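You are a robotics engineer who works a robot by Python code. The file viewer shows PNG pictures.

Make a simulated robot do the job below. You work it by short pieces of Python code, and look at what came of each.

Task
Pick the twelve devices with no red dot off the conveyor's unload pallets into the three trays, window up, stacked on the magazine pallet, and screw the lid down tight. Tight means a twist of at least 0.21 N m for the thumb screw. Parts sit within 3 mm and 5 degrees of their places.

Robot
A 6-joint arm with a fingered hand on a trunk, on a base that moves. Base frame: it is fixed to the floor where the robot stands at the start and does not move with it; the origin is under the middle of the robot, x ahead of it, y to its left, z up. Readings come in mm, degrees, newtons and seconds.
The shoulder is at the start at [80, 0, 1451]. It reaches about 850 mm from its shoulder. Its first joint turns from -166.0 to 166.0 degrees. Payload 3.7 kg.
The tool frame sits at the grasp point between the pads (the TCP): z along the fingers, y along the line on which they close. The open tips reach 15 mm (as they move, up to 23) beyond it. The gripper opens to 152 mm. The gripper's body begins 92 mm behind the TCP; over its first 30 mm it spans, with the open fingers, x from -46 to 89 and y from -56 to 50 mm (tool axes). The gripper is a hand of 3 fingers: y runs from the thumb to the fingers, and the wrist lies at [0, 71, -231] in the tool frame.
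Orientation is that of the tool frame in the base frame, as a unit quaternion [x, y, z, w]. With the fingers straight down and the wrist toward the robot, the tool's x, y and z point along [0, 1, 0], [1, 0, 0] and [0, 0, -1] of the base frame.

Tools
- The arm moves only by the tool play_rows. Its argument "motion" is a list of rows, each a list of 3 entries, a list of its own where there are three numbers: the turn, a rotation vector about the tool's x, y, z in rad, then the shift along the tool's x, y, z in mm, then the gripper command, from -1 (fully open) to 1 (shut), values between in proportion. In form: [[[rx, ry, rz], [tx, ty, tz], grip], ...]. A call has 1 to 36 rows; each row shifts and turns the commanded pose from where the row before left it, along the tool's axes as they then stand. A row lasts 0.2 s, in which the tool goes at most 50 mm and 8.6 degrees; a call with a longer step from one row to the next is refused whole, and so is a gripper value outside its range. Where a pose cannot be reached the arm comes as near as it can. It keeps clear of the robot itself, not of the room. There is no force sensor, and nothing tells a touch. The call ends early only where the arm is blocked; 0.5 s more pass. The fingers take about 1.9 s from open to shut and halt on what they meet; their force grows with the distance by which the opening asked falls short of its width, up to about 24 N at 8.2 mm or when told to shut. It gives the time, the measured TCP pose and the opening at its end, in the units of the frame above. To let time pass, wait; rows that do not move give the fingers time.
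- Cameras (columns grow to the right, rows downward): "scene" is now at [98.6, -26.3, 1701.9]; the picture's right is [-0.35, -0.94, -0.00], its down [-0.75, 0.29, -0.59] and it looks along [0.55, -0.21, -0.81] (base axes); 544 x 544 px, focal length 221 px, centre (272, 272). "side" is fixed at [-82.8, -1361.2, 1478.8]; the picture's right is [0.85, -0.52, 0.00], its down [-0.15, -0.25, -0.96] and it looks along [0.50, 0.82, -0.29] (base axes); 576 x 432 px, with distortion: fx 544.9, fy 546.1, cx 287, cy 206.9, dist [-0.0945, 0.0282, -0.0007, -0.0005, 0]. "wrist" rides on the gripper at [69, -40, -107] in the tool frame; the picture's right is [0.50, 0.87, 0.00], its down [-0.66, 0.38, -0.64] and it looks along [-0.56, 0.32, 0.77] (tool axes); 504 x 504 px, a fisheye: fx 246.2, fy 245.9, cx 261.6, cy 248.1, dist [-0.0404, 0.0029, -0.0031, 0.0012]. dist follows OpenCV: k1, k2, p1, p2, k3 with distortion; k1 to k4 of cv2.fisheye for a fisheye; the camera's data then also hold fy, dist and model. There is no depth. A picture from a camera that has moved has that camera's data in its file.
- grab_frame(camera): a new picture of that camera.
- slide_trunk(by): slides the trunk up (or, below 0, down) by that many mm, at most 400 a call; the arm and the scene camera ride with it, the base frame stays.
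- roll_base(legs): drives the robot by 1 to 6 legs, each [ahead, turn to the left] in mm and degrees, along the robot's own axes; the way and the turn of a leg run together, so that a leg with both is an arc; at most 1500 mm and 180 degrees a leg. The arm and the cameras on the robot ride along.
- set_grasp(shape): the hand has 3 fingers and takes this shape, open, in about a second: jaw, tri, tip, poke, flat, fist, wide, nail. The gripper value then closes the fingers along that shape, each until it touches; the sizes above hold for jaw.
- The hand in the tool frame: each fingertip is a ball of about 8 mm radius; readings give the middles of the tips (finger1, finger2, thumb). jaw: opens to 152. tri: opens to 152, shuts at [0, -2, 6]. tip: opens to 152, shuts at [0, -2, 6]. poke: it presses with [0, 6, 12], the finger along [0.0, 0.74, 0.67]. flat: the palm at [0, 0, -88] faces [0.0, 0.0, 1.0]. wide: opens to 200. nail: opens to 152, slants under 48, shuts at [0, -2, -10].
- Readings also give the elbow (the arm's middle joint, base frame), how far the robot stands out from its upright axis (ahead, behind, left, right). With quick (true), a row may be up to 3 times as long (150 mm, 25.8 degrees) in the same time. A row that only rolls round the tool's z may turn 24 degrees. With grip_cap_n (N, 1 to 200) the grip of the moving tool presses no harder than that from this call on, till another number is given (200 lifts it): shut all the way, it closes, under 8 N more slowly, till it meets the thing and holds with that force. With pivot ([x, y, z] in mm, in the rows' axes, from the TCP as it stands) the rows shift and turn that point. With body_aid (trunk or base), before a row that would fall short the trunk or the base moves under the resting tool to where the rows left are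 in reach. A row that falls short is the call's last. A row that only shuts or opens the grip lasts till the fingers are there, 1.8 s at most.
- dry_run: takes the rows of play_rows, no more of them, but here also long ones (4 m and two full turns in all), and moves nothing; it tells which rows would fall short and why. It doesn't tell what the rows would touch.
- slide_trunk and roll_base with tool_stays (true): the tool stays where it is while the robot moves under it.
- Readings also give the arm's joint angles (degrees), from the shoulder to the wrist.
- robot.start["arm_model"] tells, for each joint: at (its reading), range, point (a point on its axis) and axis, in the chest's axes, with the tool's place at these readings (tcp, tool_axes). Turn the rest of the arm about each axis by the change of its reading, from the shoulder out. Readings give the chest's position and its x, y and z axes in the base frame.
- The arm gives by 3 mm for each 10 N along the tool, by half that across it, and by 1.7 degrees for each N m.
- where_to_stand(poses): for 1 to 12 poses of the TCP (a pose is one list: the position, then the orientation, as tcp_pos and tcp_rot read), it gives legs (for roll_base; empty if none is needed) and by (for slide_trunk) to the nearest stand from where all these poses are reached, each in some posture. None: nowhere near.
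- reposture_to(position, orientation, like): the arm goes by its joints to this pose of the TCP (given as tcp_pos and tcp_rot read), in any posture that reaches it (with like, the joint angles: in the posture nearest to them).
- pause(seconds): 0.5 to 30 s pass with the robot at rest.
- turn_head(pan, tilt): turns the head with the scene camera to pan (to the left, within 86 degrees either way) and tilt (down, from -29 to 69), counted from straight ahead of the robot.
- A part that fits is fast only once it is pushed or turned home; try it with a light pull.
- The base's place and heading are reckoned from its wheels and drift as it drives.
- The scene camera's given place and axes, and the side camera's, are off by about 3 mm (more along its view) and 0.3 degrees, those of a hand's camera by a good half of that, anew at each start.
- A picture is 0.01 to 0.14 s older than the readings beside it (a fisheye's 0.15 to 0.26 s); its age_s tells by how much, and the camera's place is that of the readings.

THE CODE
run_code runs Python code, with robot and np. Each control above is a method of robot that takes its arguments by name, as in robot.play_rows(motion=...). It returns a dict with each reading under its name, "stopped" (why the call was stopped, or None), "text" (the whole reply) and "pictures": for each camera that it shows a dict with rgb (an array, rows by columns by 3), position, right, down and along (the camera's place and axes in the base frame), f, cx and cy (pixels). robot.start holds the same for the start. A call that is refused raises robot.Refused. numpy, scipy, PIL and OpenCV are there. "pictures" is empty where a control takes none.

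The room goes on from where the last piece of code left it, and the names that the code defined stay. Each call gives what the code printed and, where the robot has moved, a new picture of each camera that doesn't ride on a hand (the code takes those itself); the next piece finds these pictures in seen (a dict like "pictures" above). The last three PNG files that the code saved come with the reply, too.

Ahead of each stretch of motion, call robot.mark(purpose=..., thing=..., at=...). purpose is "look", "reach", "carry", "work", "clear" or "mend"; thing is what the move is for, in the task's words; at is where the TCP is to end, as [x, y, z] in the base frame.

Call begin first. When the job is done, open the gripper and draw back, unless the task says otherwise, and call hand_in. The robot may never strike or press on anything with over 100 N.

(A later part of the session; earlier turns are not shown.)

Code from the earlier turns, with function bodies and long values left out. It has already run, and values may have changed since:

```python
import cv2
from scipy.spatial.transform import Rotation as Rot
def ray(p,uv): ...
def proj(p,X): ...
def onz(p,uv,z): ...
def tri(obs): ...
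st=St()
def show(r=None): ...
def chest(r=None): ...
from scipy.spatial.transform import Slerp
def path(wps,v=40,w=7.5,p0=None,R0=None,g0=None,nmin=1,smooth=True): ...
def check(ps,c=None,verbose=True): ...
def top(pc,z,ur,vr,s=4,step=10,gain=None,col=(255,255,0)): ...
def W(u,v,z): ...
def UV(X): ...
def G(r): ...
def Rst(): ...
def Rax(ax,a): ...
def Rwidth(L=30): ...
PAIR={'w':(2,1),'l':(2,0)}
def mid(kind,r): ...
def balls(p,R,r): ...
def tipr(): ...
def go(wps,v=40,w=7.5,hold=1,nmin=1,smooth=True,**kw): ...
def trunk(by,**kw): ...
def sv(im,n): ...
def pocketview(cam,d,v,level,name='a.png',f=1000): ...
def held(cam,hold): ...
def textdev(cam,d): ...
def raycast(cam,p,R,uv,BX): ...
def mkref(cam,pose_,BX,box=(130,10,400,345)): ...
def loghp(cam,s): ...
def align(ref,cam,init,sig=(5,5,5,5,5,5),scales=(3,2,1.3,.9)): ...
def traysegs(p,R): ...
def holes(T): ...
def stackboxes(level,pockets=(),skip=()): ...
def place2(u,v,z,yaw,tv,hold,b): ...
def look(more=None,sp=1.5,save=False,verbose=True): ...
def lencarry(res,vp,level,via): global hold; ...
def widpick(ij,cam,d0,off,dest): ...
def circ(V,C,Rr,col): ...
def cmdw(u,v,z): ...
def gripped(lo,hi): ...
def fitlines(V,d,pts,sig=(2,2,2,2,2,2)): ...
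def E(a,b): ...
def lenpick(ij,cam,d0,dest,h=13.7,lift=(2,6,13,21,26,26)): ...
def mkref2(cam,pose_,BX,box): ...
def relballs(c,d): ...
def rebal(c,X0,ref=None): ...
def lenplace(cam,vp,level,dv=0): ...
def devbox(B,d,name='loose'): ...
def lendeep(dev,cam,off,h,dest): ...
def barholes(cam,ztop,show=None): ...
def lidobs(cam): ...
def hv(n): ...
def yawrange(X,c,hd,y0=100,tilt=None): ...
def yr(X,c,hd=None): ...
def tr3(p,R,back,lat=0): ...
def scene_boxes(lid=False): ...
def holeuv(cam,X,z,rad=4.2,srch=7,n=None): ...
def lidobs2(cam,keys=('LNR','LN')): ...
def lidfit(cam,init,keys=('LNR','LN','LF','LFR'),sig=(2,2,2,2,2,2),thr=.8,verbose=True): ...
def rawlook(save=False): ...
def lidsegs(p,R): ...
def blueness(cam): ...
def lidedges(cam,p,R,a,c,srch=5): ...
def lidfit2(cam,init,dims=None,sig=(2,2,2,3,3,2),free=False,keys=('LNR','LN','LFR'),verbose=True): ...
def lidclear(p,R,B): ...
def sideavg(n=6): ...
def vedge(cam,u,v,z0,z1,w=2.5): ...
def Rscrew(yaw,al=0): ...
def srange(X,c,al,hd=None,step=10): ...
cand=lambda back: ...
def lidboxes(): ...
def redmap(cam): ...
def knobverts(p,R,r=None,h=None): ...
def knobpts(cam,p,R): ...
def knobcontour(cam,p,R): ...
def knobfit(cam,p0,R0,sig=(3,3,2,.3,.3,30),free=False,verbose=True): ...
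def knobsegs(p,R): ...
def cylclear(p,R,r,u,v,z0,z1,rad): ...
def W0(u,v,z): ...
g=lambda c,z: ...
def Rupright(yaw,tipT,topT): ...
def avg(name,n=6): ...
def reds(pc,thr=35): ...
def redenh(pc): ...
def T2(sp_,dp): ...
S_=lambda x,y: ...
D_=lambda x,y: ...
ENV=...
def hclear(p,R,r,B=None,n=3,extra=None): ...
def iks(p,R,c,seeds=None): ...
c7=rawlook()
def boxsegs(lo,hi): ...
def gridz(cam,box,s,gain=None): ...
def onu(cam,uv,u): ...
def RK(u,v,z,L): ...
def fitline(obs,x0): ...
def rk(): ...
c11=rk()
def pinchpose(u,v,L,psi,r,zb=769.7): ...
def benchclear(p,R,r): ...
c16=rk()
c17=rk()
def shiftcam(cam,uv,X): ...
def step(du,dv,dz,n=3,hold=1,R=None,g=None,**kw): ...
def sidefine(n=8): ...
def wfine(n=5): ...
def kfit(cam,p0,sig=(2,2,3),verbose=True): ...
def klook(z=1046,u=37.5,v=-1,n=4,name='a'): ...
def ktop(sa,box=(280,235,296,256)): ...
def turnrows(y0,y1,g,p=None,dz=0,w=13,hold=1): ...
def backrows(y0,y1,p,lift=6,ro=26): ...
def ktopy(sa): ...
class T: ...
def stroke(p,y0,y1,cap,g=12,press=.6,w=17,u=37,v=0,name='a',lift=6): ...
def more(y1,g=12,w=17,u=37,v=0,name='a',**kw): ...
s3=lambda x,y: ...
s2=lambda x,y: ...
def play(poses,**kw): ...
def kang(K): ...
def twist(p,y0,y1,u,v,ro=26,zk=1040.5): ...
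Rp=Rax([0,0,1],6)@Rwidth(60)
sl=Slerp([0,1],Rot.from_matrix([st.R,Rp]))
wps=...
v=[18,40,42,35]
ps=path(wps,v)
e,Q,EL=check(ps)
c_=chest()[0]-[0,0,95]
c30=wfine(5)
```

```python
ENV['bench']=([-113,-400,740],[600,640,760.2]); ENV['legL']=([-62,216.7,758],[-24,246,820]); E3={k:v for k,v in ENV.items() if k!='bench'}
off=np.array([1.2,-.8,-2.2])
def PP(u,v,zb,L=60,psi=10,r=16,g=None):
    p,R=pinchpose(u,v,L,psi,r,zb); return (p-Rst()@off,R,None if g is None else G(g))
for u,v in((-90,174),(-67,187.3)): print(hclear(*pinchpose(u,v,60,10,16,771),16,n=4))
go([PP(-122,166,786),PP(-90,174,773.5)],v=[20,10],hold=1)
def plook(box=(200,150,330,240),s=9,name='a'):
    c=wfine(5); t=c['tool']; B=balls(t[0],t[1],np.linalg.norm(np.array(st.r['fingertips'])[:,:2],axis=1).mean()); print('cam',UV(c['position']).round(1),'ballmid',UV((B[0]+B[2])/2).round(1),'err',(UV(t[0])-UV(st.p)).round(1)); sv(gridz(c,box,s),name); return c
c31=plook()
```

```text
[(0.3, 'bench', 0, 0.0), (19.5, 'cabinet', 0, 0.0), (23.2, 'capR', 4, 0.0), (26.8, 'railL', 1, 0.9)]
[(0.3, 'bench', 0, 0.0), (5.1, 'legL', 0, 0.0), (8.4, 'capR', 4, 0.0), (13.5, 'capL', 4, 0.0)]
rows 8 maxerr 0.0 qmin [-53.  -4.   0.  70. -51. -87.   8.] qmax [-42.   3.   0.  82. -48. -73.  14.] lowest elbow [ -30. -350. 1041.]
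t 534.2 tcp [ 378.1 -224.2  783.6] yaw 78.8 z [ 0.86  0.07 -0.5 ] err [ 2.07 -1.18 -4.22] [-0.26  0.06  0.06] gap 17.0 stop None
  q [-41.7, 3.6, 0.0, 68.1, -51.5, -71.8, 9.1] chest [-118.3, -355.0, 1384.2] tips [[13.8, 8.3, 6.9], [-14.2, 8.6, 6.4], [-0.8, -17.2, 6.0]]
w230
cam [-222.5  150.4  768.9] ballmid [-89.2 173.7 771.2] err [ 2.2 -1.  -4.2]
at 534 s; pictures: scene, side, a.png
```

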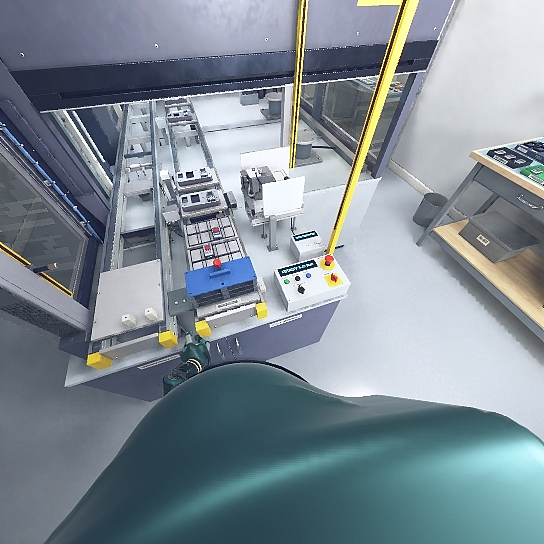

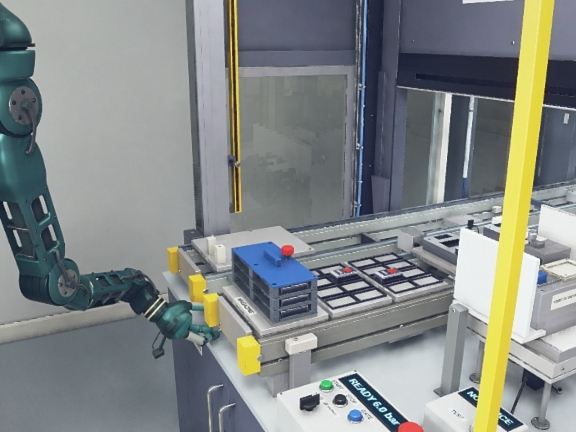

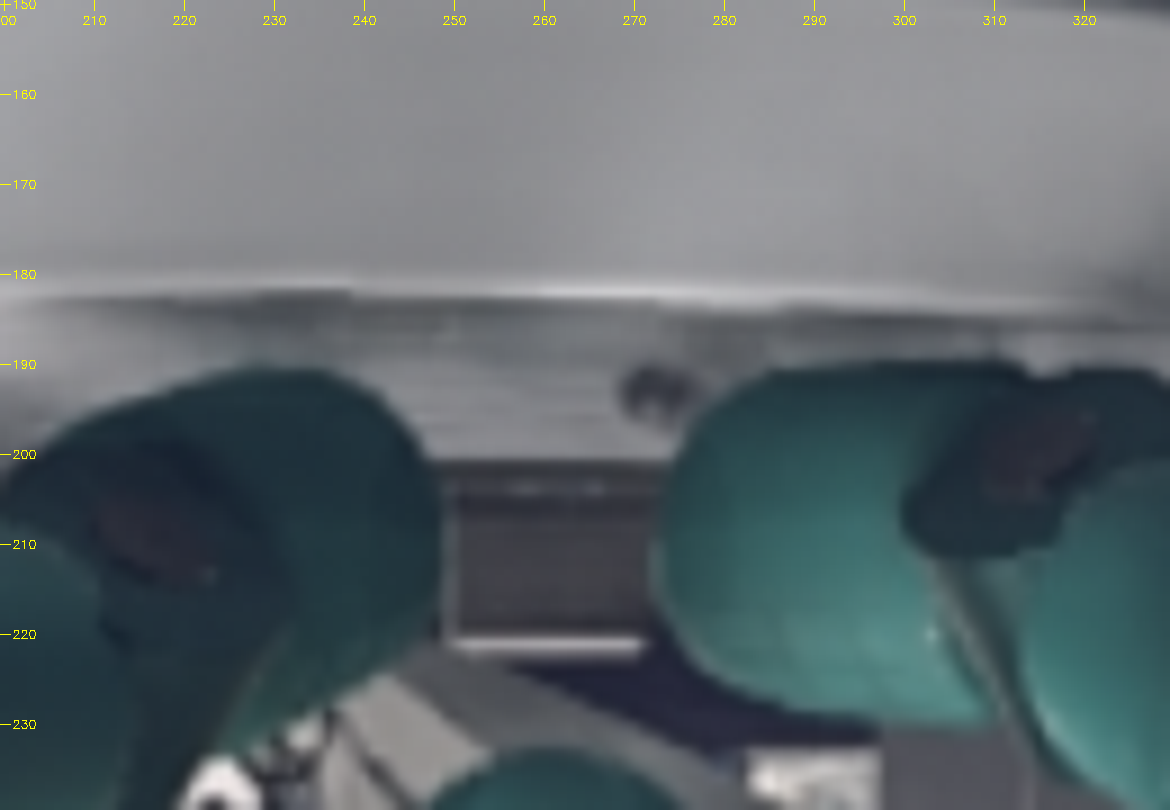

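```python
print(UV(onz(c31,(272.5,193.5),763)),proj(c31,W(-74,183.2,763)))
off=np.array([2,-1,-4.0])
go([PP(-80,179.5,771),PP(-66.3,187.8,770.8)],v=6,hold=1); c32=plook()
```

```text
[[-107.62  176.09  763.  ]] [[271.86 196.26]]
rows 7 maxerr 0.0 qmin [-42.   3.   0.  63. -52. -72.   9.] qmax [-41.   8.   0.  69. -51. -71.  10.] lowest elbow [   5. -325. 1046.]
t 535.8 tcp [ 403.7 -210.6  783.5] yaw 78.8 z [ 0.86  0.07 -0.5 ] err [ 3.61  0.53 -3.42] [-0.26  0.06  0.06] gap 17.0 stop None
  q [-40.9, 9.1, 0.0, 60.7, -52.2, -69.9, 10.2] chest [-118.3, -355.1, 1384.2] tips [[13.8, 8.3, 6.9], [-14.2, 8.6, 6.4], [-0.8, -17.2, 6.0]]
w231
cam [-198.3  166.3  768.8] ballmid [-64.9 189.6 771.1] err [ 3.6  0.8 -3.4]
at 536 s; pictures: scene, side, a.png
```

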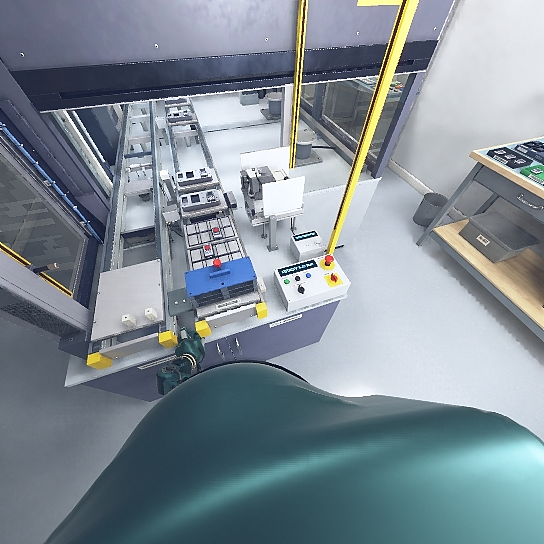

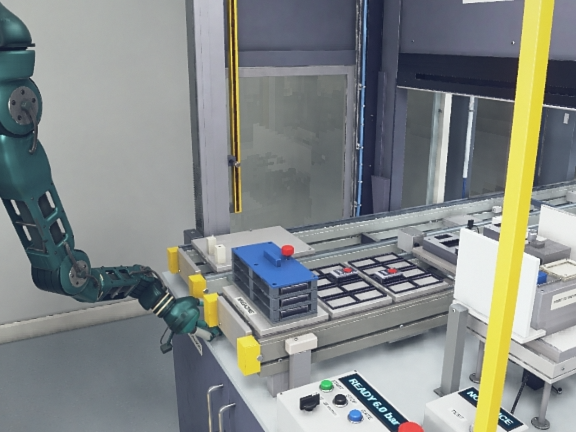

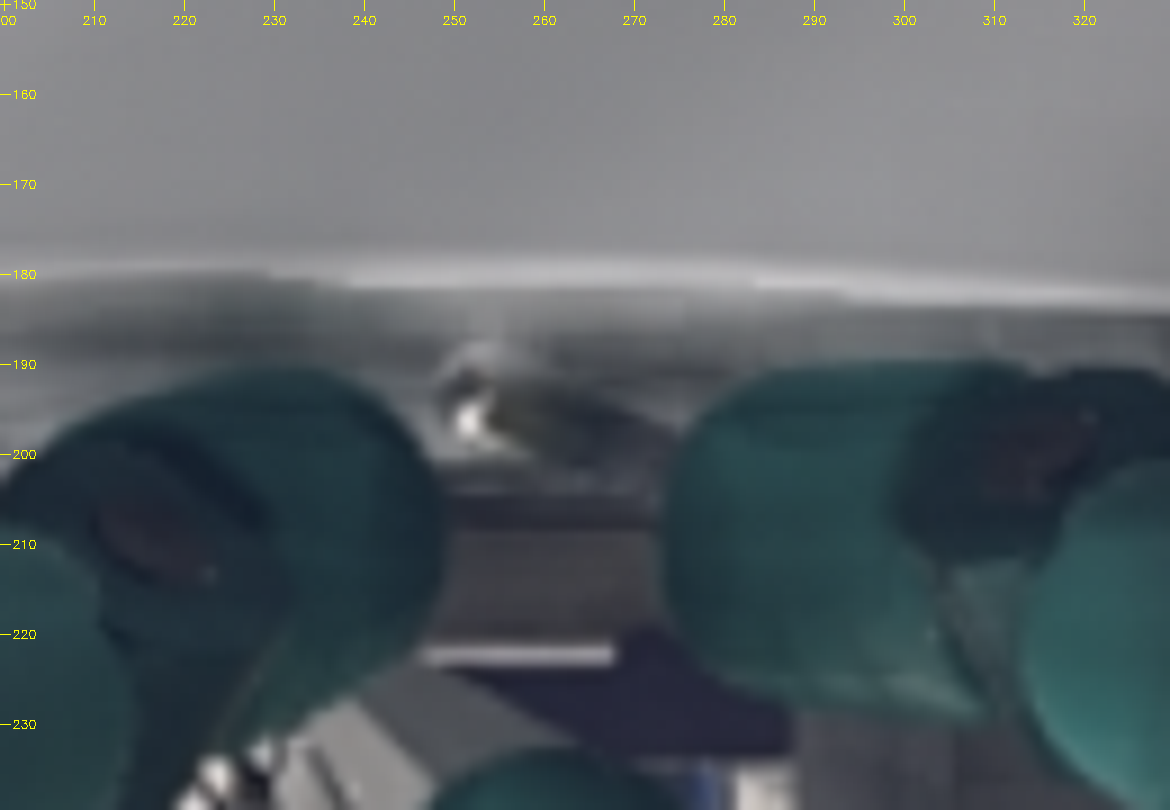

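```python
p=st.p.copy(); d=pinchpose(0,0,60,10,10,770)[0]-pinchpose(0,0,60,10,16.5,770)[0]; print(Rst().T@d)
play([(p+d*s_-[0,0,.4*s_],st.R,G(r)) for s_,r in((.4,13.5),(.85,11),(1,8),(1,8))],grip_cap_n=8); show(); tipr(); c33=plook()
```

```text
[-1.43 -0.25 -2.91]
t 537.5 tcp [ 401.7 -211.9  779.7] yaw 78.8 z [ 0.86  0.07 -0.5 ] err [ 3.06 -0.65 -3.91] [-0.26  0.06  0.06] gap 0.0 stop None
  q [-40.9, 9.1, 0.0, 59.7, -52.4, -69.4, 11.0] chest [-118.6, -355.1, 1384.3] tips [[6.0, 2.8, 5.2], [-6.5, 4.4, 6.9], [0.9, -5.6, 6.4]]
   t 537.5 gap 0.0 r [6.62 7.85 5.67] z [5.2 6.9 6.4]
w232
cam [-200.1  164.8  765. ] ballmid [-64.6 188.5 771.7] err [ 3.1 -0.4 -3.9]
at 537 s; pictures: scene, side, a.png
```

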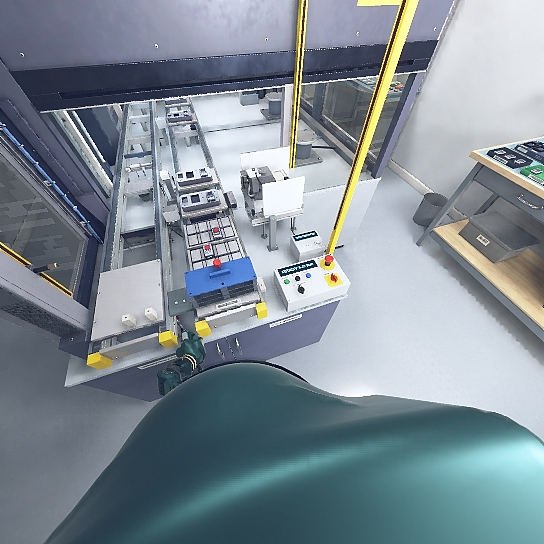

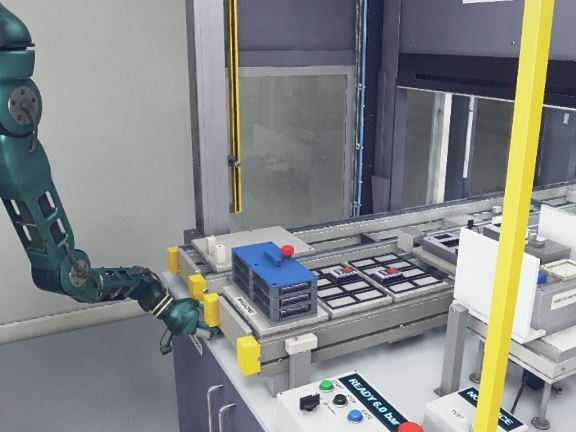

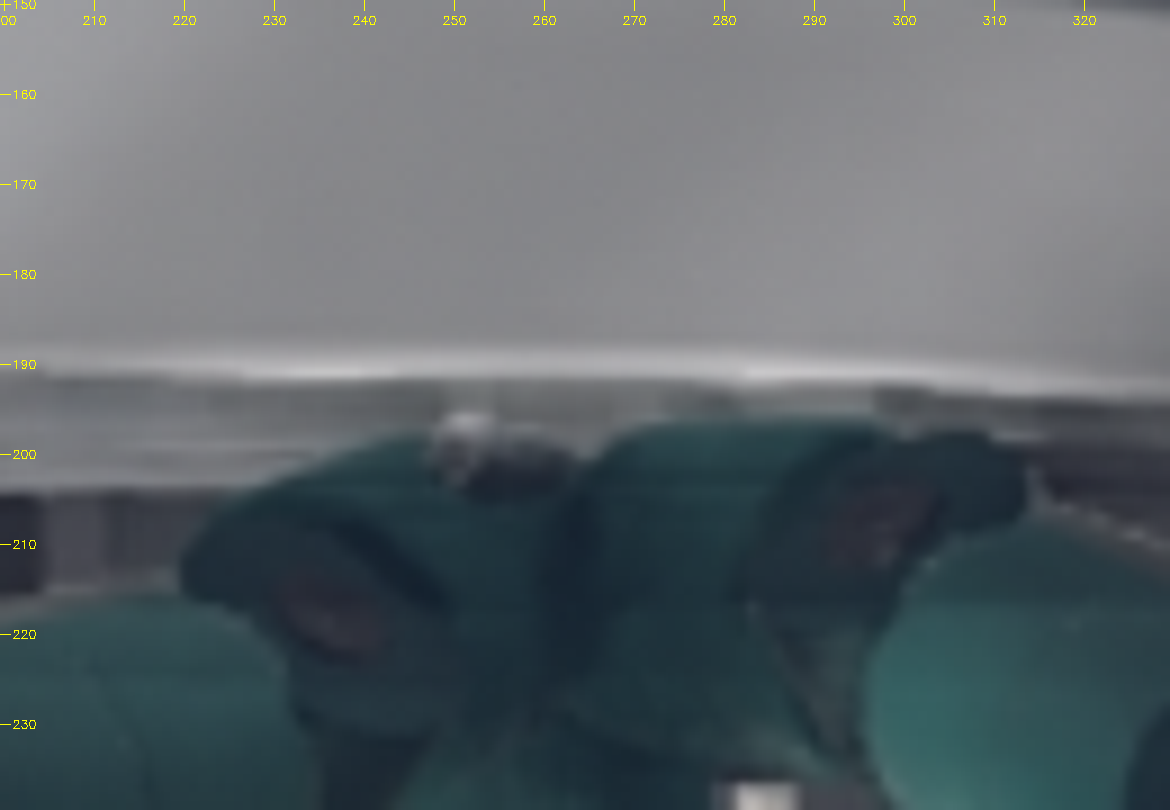

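```python
play([(st.p+Rst()@[0,-.6*s_,-2.5*s_],st.R,st.g) for s_ in(.5,1,1)]); show(); tipr(); c34=plook()
```

```text
t 538.2 tcp [ 401.4 -212.1  779.3] yaw 78.9 z [ 0.86  0.07 -0.5 ] err [ 2.82 -0.25 -1.81] [-0.19 -0.21  0.06] gap 0.0 stop None
  q [-41.0, 9.3, 0.0, 59.2, -52.7, -69.1, 11.6] chest [-120.6, -354.9, 1383.9] tips [[6.0, 2.8, 5.2], [-6.5, 4.4, 6.9], [0.9, -5.6, 6.4]]
   t 538.2 gap 0.0 r [6.62 7.85 5.67] z [5.2 6.9 6.4]
w233
cam [-200.4  164.6  764. ] ballmid [-64.8 188.3 771.4] err [ 2.8  0.  -1.8]
at 538 s; pictures: scene, side, a.png
```

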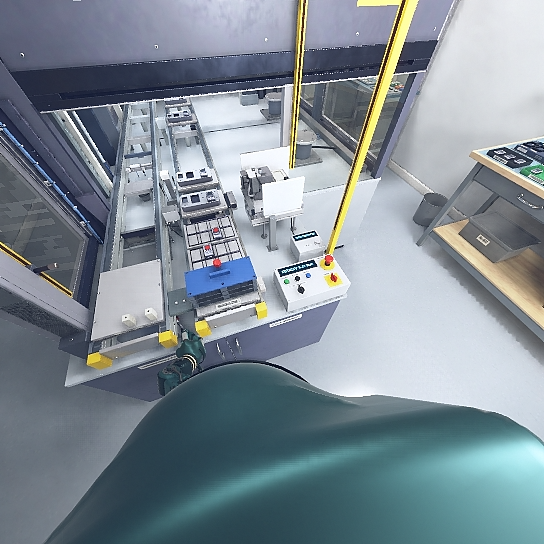

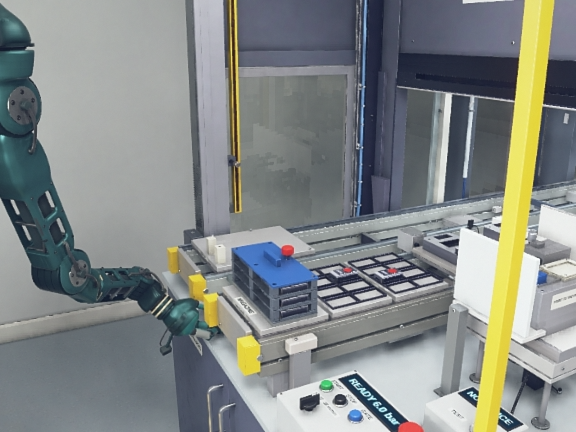

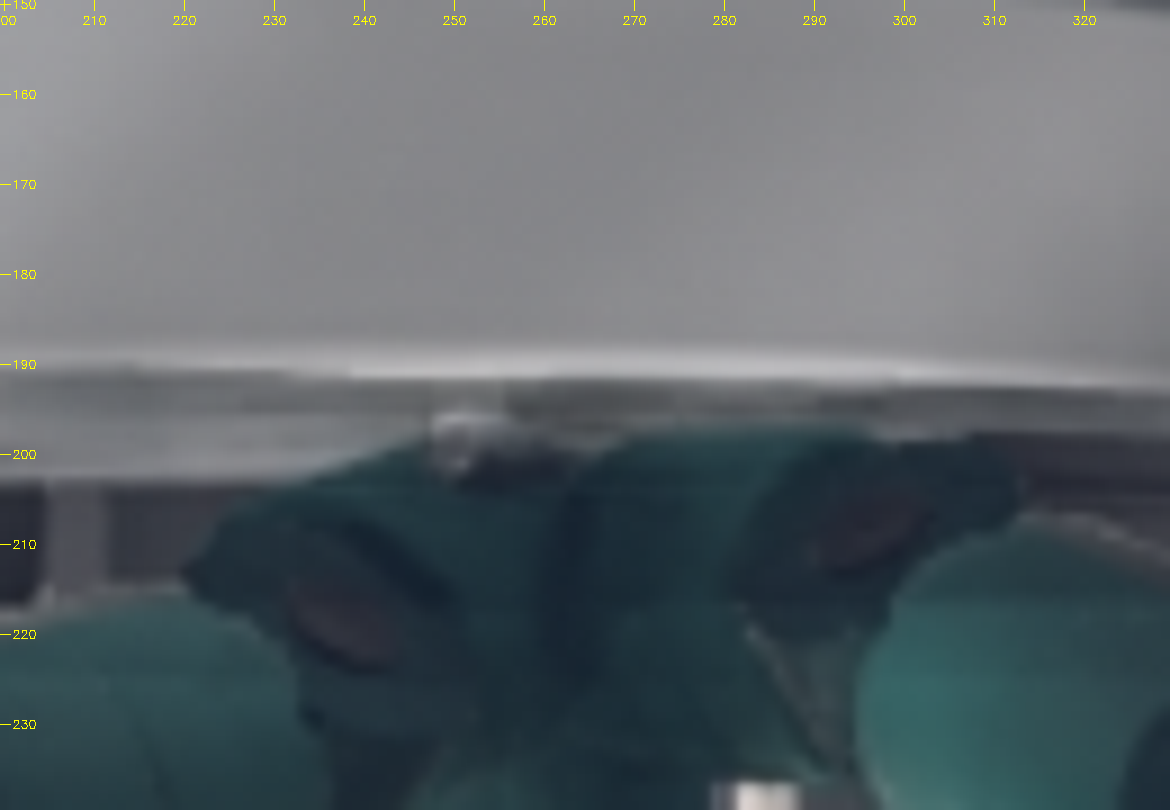

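```python
def tract(pts,K=None,Lk=98):
    P=np.array(pts[0],float); K=P+Lk*np.array([np.sin(np.radians(58.8)),np.cos(np.radians(58.8))]) if K is None else np.array(K,float); m=[]
    for a,b in zip(pts[:-1],pts[1:]):
        for s_ in np.linspace(0,1,30)[1:]:
            P=np.array(a)*(1-s_)+np.array(b)*s_; d=(K-P)/np.linalg.norm(K-P); K=P+Lk*d
            X=np.array([K+d*x+np.array([-d[1],d[0]])*y for x,y in((7,14),(-7,14),(-8,8),(-20,8))]); m.append(np.linalg.norm(np.maximum(0,np.maximum(np.array([-62,216.7])-X,X-np.array([-24,246]))),axis=1).min())
    return K.round(1),round(min(m),1),round(np.degrees(np.arctan2(d[1],d[0])),1)
for pts in([(-65,188.5),(-80,168),(-104,160)],[(-65,188.5),(-76,168),(-88,155),(-104,152)],[(-65,188.5),(-76,168),(-88,155),(-104,152),(-150,152)],[(-65,188.5),(-80,168),(-104,160),(-150,160)]): print(tract(pts))
for u,v in((-76,168),(-88,155),(-104,152)): print([hclear(*pinchpose(u,v,60,ps_,8,771),8,B=E3,n=1)[0] for ps_ in(0,10,20)])
go([(st.p+Rst()@[-9,-11,.8],None,None)],v=4,hold=1); c35=plook()
```

```text
(array([-21.1, 212.3]), np.float64(0.0), np.float64(32.3))
(array([-23.6, 208. ]), np.float64(0.0), np.float64(34.8))
(array([-59.3, 189.2]), np.float64(0.0), np.float64(22.3))
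(array([-58.2, 194.4]), np.float64(0.0), np.float64(20.6))
[(18.9, 'capR', 4, 0.0), (10.8, 'capR', 4, 0.0), (2.4, 'capR', 4, 0.0)]
[(12.3, 'capR', 1, 2.0), (5.5, 'capR', 1, 2.6), (-2.2, 'capR', 1, 2.6)]
[(9.3, 'capR', 1, 2.0), (5.1, 'capR', 1, 2.2), (0.5, 'capR', 1, 2.2)]
rows 6 maxerr 0.0 qmin [-41.   6.   0.  61. -52. -70.   9.] qmax [-41.   8.   0.  65. -52. -70.  11.] lowest elbow [  14. -318. 1048.]
t 539.6 tcp [ 392.  -220.9  779.3] yaw 79.0 z [ 0.86  0.07 -0.5 ] err [ 3.37  1.1  -2.61] [-0.23 -0.13  0.17] gap 0.0 stop None
  q [-40.7, 6.4, 0.0, 63.1, -52.4, -69.4, 10.4] chest [-120.1, -354.6, 1383.9] tips [[6.0, 2.8, 5.2], [-6.5, 4.4, 6.9], [0.1, -5.5, 6.0]]
w234
cam [-208.9  154.7  764.2] ballmid [-73.4 178.7 771.4] err [ 3.3  1.4 -2.6]
at 540 s; pictures: scene, side, a.png
```

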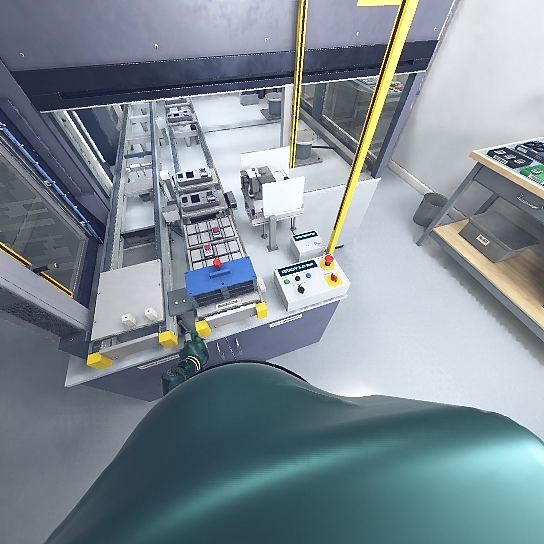

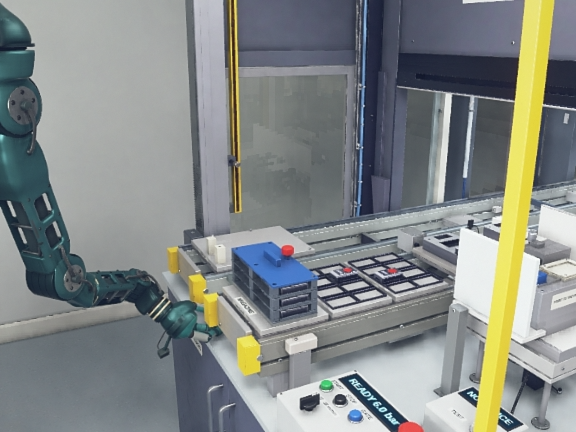

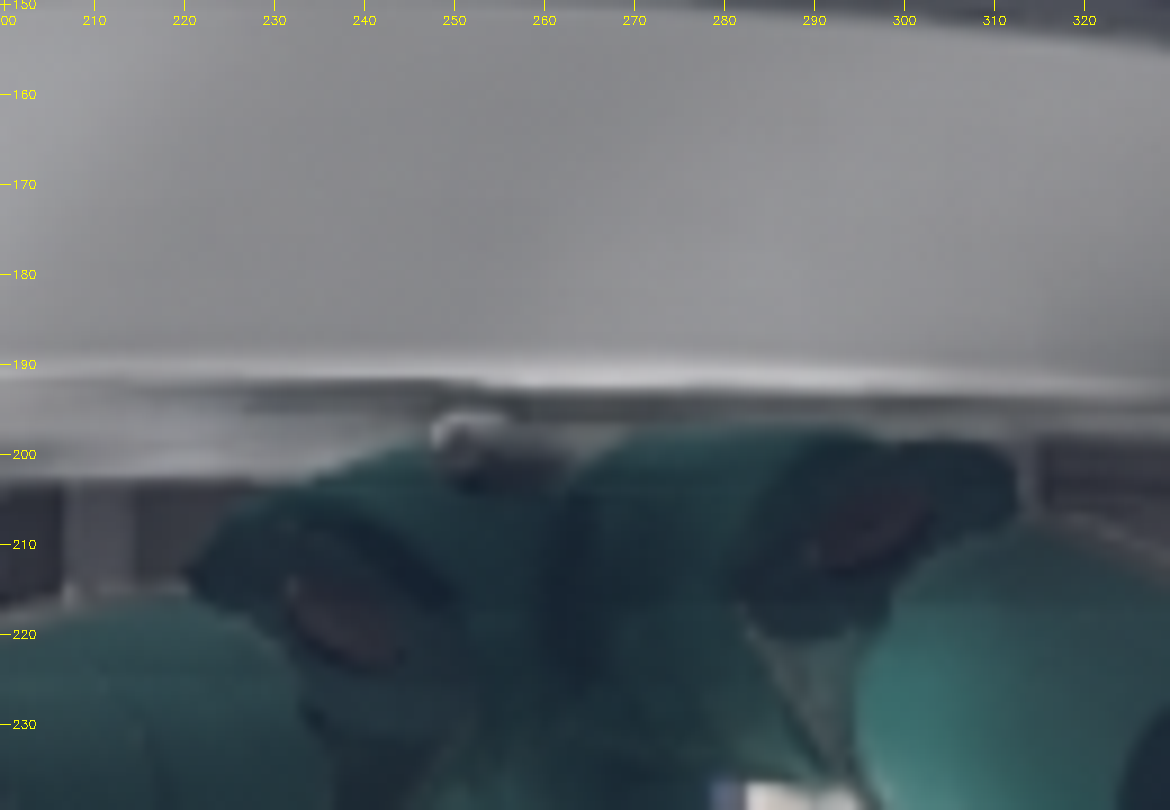

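```python
M0=mid('width',6.7) if 'width' in PAIR else None; print(PAIR)
def ballmid(p,R,r=6.7): B=balls(p,R,r); return (B[0]+B[2])/2
zc=ballmid(st.p,st.R)[2]; print(UV(ballmid(st.p,st.R)))
def PD(u,v,psi,dz=0,L=60,g=None): p,R=pinchpose(u-3,v-1,L,psi,6.7,zc+dz); return (p,R,g)
for u,v,ps_ in((-72,168,4),(-72,158,-2),(-72,158,-6)): print(hclear(*pinchpose(u,v,60,ps_,8,771),8,B=E3,n=2))
go([PD(-72,168,4),PD(-72,158,-4)],v=4,w=2,hold=1); c36=plook(); sv(cv2.resize(c36['rgb'],None,fx=2,fy=2,interpolation=cv2.INTER_CUBIC),'b')
```

```text
{'w': (2, 0), 'l': (2, 0)}
[-76.68 177.31 773.95]
[(11.4, 'capR', 4, 0.0), (19.4, 'cabinet', 0, 0.0)]
[(13.9, 'capR', 4, 0.0), (15.2, 'legR', 2, 0.1)]
[(15.4, 'legR', 2, 0.0), (16.9, 'capR', 4, 0.0)]
rows 10 maxerr 0.0 qmin [-42.   6.   0.  57. -52. -80.  10.] qmax [-41.  11.   0.  65. -49. -71.  21.] lowest elbow [  15. -317. 1048.]
t 542.1 tcp [ 390.5 -241.3  777.9] yaw 64.9 z [ 0.86 -0.14 -0.5 ] err [ 1.97 -0.01 -4.01] [-0.06 -0.15  0.11] gap 0.0 stop None
  q [-42.0, 11.3, 0.0, 57.3, -49.3, -80.0, 20.5] chest [-120.2, -356.2, 1380.8] tips [[5.2, 3.5, 4.3], [-6.5, 4.4, 6.9], [0.1, -4.8, 7.7]]
w235
cam [-210.3  166.9  762.7] ballmid [-72.9 157.2 770.1] err [ 2.   0.2 -4. ]
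at 542 s; pictures: scene, side, a.png, b.png
```

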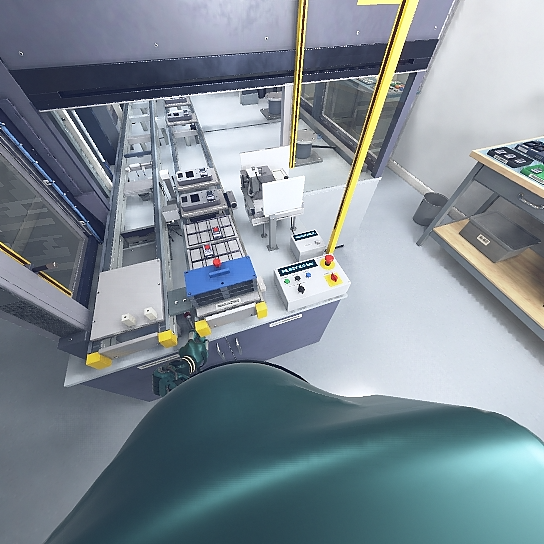

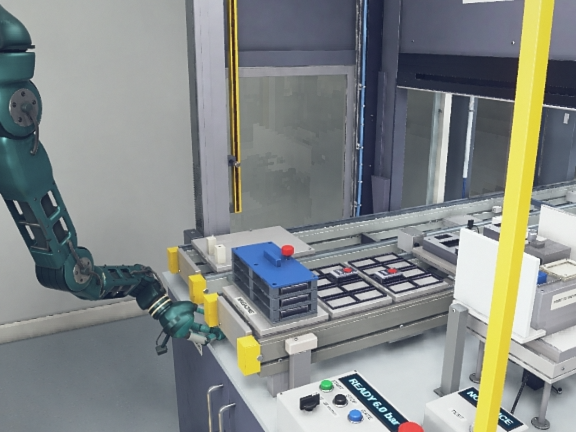

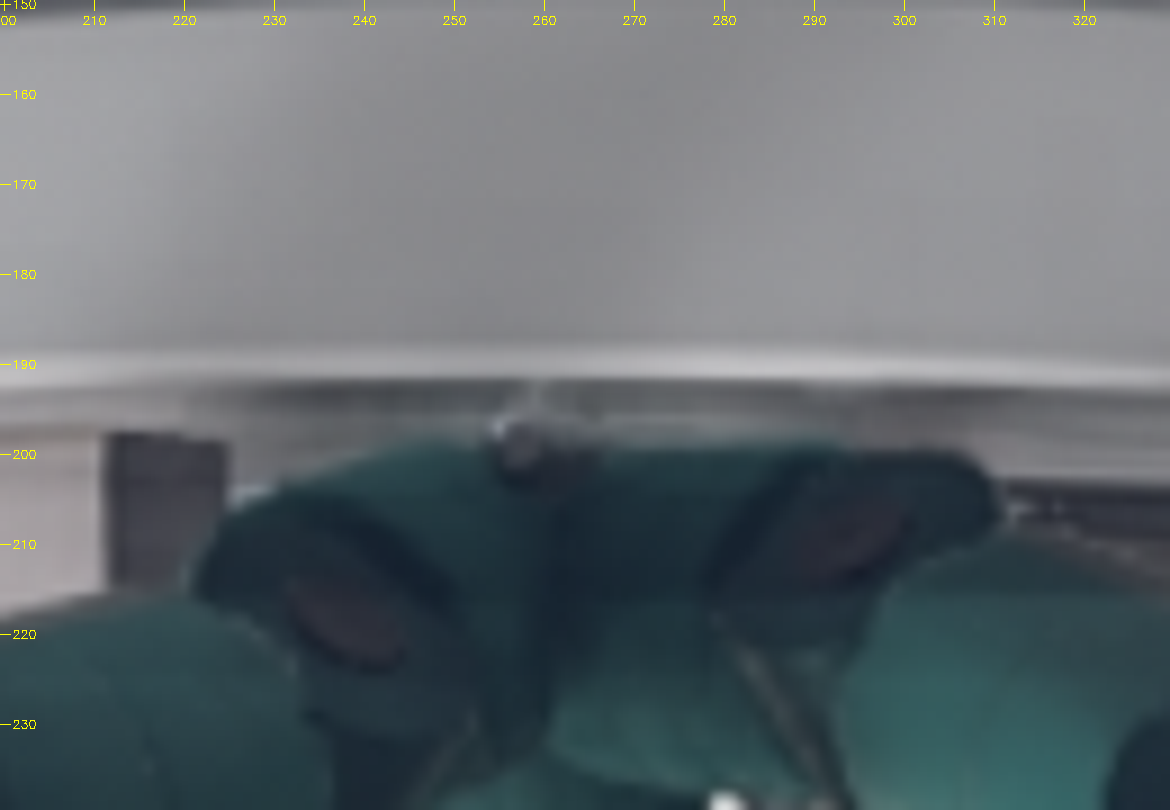

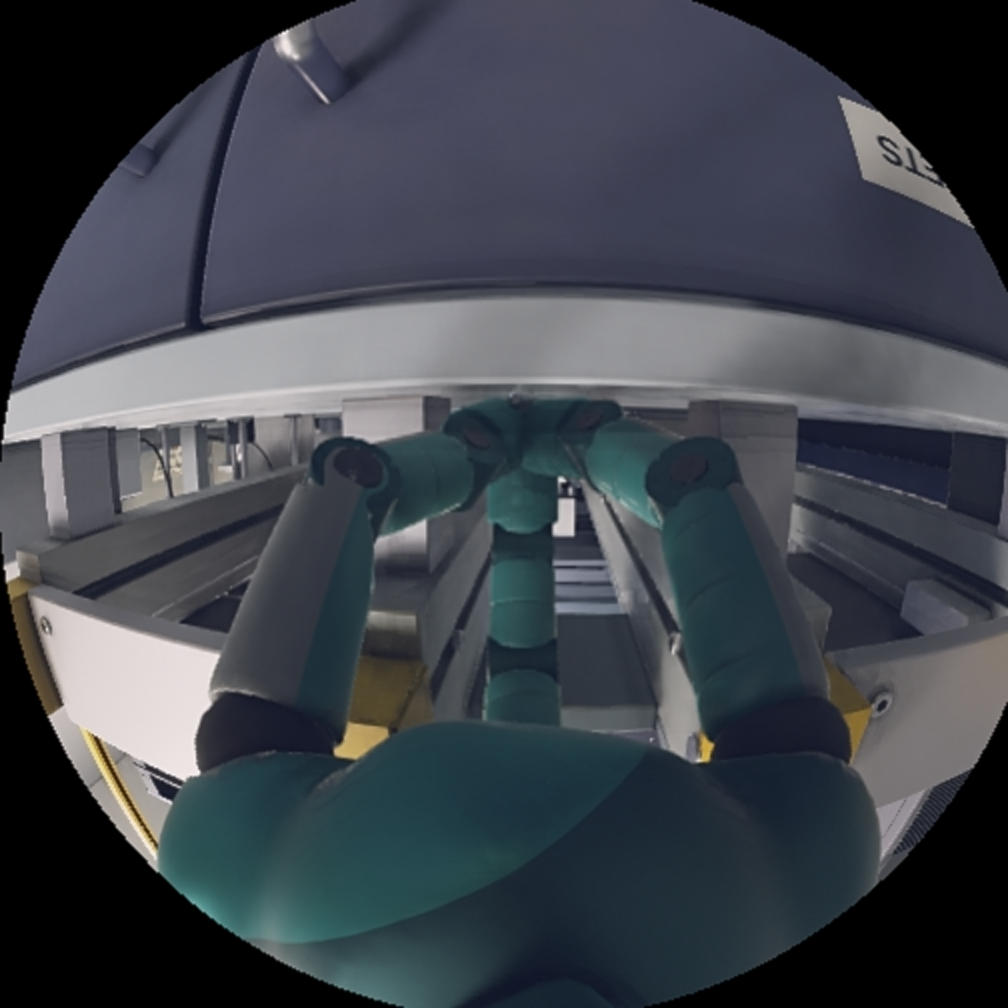

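```python
sc=avg('scene',10); sv(top(sc,772,(-140,80),(90,260),4.5,step=10,gain=(0,220)),'a'); print(UV(sc['position']))
```

```text
[-475.59  -24.69 1632.  ]
at 542 s; pictures: a.png
```

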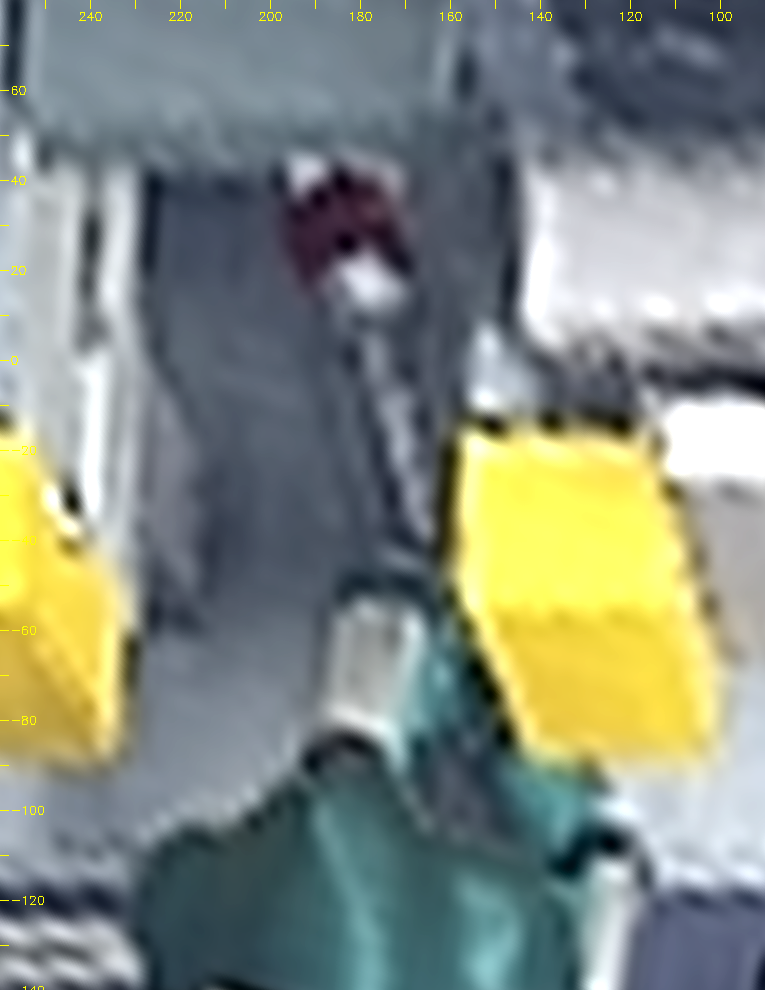

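```python
print([hclear(*pinchpose(u,v,60,ps_,8,771),8,B=E3,n=1)[0] for u,v,ps_ in((-88,163,-9),(-108,168,-14))])
go([PD(-88,163,-9),PD(-108,168,-14)],v=6,w=2,hold=1); c37=plook()
sc=avg('scene',10); sv(top(sc,772,(-140,80),(90,260),4.5,step=10,gain=(0,220)),'b')
```

```text
[(19.4, 'cabinet', 0, 0.0), (21.1, 'cabinet', 0, 0.0)]
rows 9 maxerr 0.0 qmin [-50.  11.   0.  53. -49. -91.  21.] qmax [-43.  15.   0.  58. -44. -82.  32.] lowest elbow [  38. -296. 1053.]
t 544.5 tcp [ 355.5 -227.9  777.9] yaw 54.9 z [ 0.82 -0.29 -0.5 ] err [ 1.74 -0.55 -4.01] [-0.44  0.18  0.05] gap 0.0 stop None
  q [-49.4, 15.3, 0.0, 50.9, -43.8, -90.4, 33.2] chest [-119.9, -356.4, 1380.8] tips [[4.7, 2.6, 6.2], [-6.5, 4.4, 6.9], [-0.3, -6.0, 6.2]]
w236
cam [-242.7  200.   763.1] ballmid [-109.2  166.5  770.1] err [ 1.8 -0.4 -4. ]
at 544 s; pictures: scene, side, a.png, b.png
```

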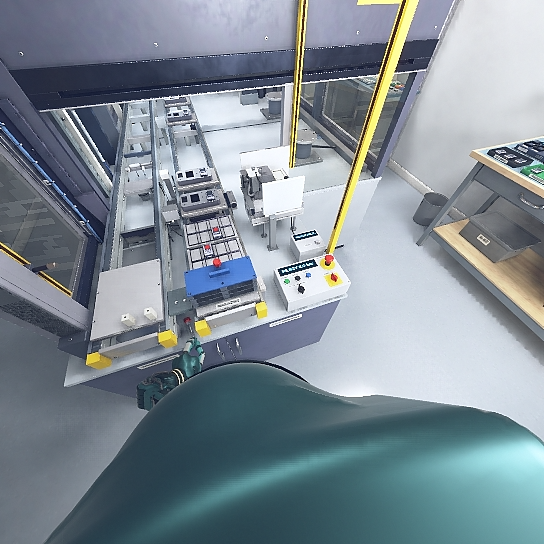

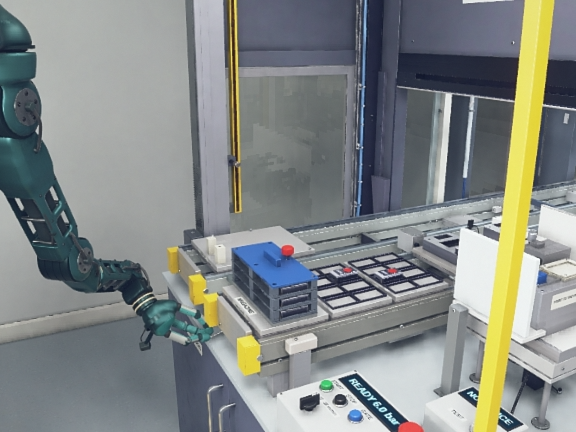

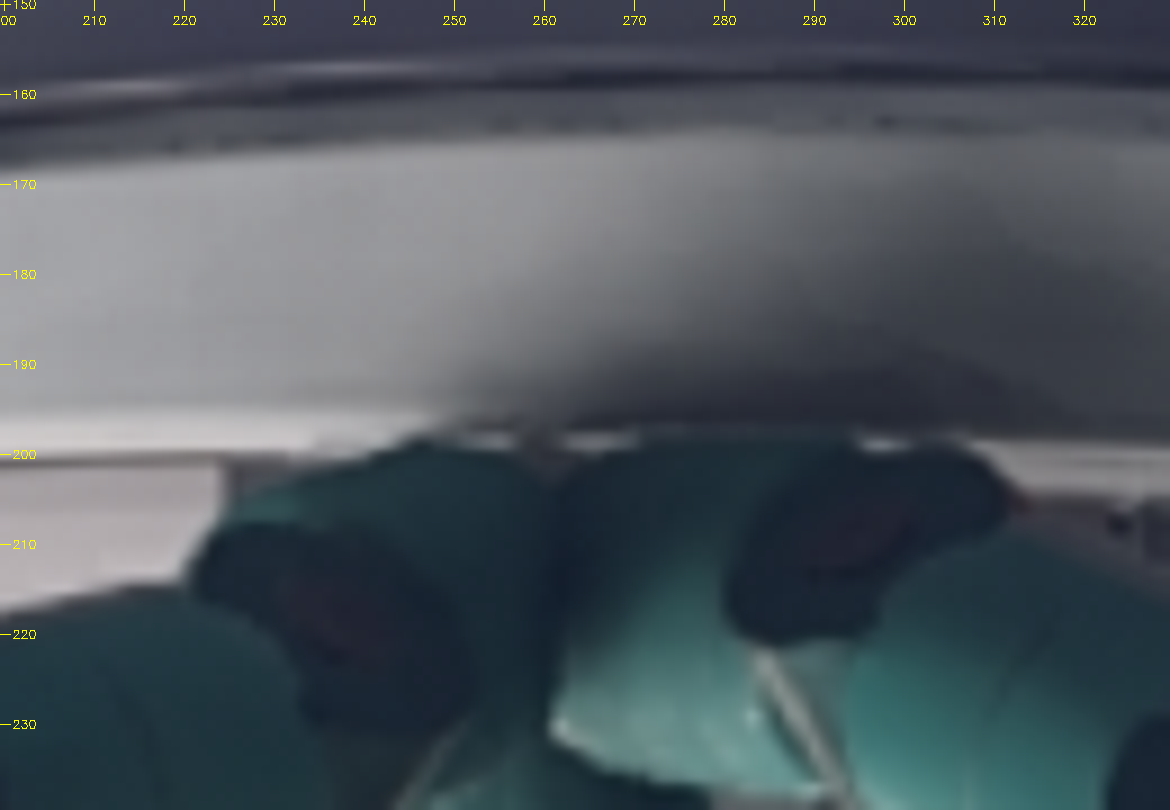

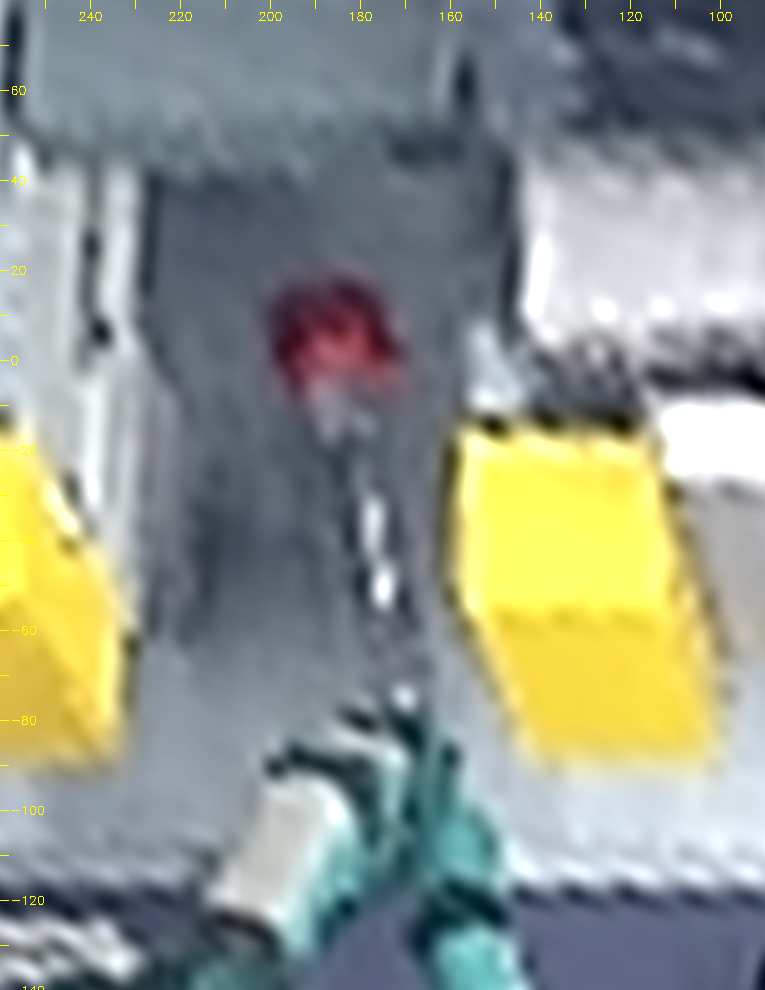

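```python
off=np.array([2.5,-.3,-3.8])
go([PP(-106,166.5,774,psi=-7,r=12,g=14),PP(-98,167.5,773,psi=2,g=17)],v=6,w=4,hold=1); tipr(); c38=plook()
```

```text
rows 7 maxerr 0.0 qmin [-49.   5.   0.  56. -49. -91.  15.] qmax [-45.  13.   0.  68. -44. -81.  31.] lowest elbow [   8. -318. 1044.]
t 546.1 tcp [ 368.2 -229.2  784.7] yaw 70.9 z [ 0.86 -0.05 -0.5 ] err [ 2.07 -0.37 -4.22] [-0.21  0.24  0.19] gap 19.0 stop None
  q [-44.8, 5.4, 0.0, 66.9, -49.5, -80.1, 15.4] chest [-119.8, -356.4, 1380.8] tips [[14.2, 7.6, 5.8], [-15.2, 8.7, 6.1], [-0.1, -17.3, 6.6]]
   t 546.1 gap 19.0 r [16.11 17.51 17.3 ] z [5.8 6.1 6.6]
w237
cam [-233.9  162.7  770.3] ballmid [-98.7 167.6 772.1] err [ 2.1 -0.2 -4.2]
at 546 s; pictures: scene, side, a.png
```

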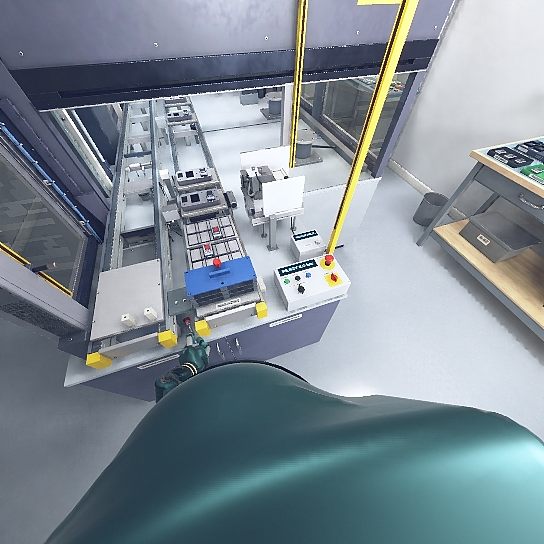

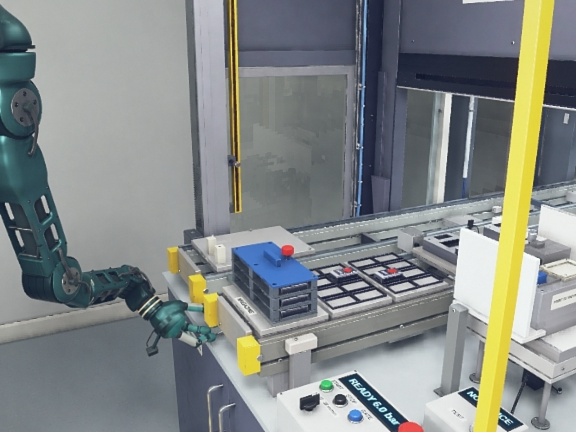

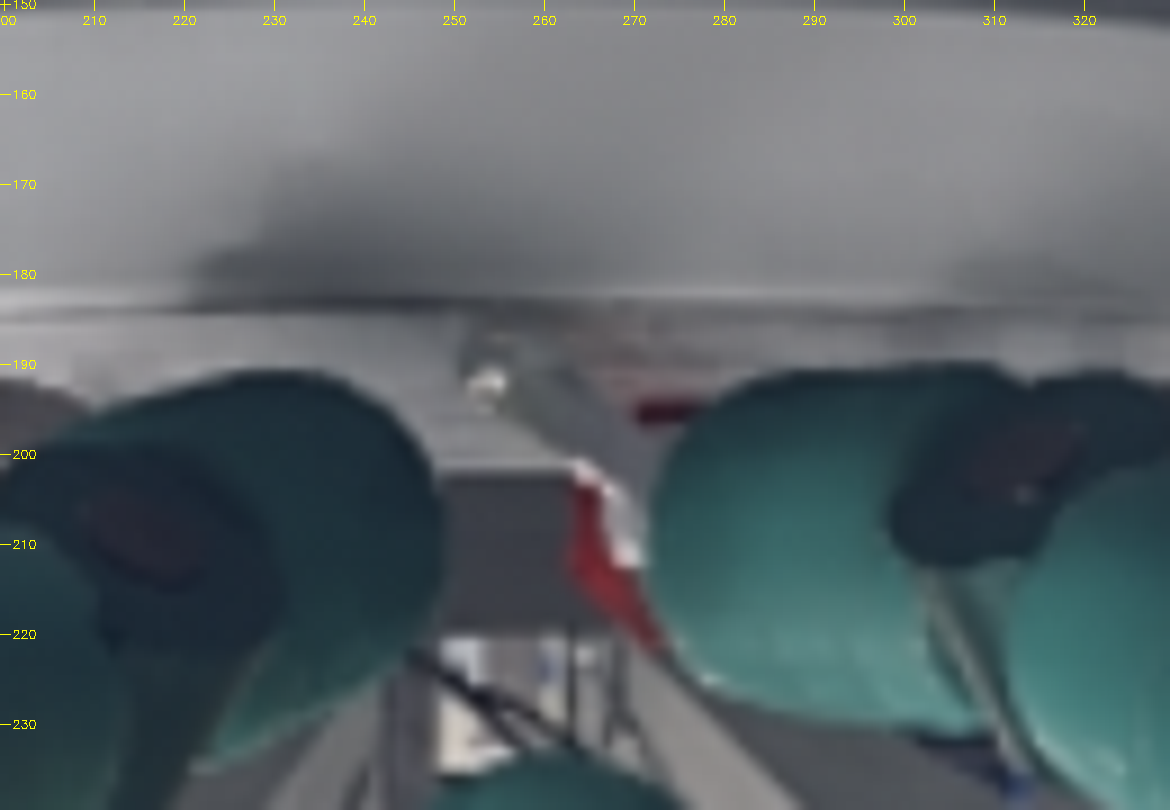

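```python
def hit(cam,uv,dist): d=Rst().T@ray(cam,uv)[0]; return UV(cam['position'])+d*dist
print(hit(c38,(254,190),128),hit(c38,(277.5,208),236))
for ps_ in(0,3,6): print([hclear(*pinchpose(-64,172.3,60,ps_,r,770.5),r,B=E3,n=1)[0] for r in(17,9)])
off=np.array([2.8,0,-4])
go([PP(-82,169,772,psi=2,r=17),PP(-64,172.5,770.8,psi=2,r=17)],v=7,hold=1); c39=plook()
```

```text
[-106.2   163.7   761.84] [  0.84 187.01 771.84]
[(9.1, 'capL', 4, 0.0), (10.9, 'capL', 4, 0.0)]
[(5.9, 'capR', 4, 0.0), (7.6, 'capR', 4, 0.0)]
[(3.5, 'capR', 4, 0.0), (5.2, 'capR', 4, 0.0)]
rows 8 maxerr 0.0 qmin [-45.   5.   0.  60. -50. -81.  15.] qmax [-42.  10.   0.  68. -49. -77.  15.] lowest elbow [  10. -317. 1044.]
t 547.9 tcp [ 403.1 -228.2  783. ] yaw 70.8 z [ 0.86 -0.05 -0.5 ] err [ 2.76 -1.03 -4.37] [-0.17  0.1   0.06] gap 19.2 stop None
  q [-41.2, 10.9, 0.0, 59.0, -50.6, -76.1, 15.1] chest [-119.7, -356.2, 1380.8] tips [[13.5, 7.5, 5.9], [-15.2, 8.7, 6.1], [0.5, -18.1, 5.3]]
w238
cam [-199.2  167.2  768.3] ballmid [-64.  171.7 770.4] err [ 2.8 -0.8 -4.4]
at 548 s; pictures: scene, side, a.png
```

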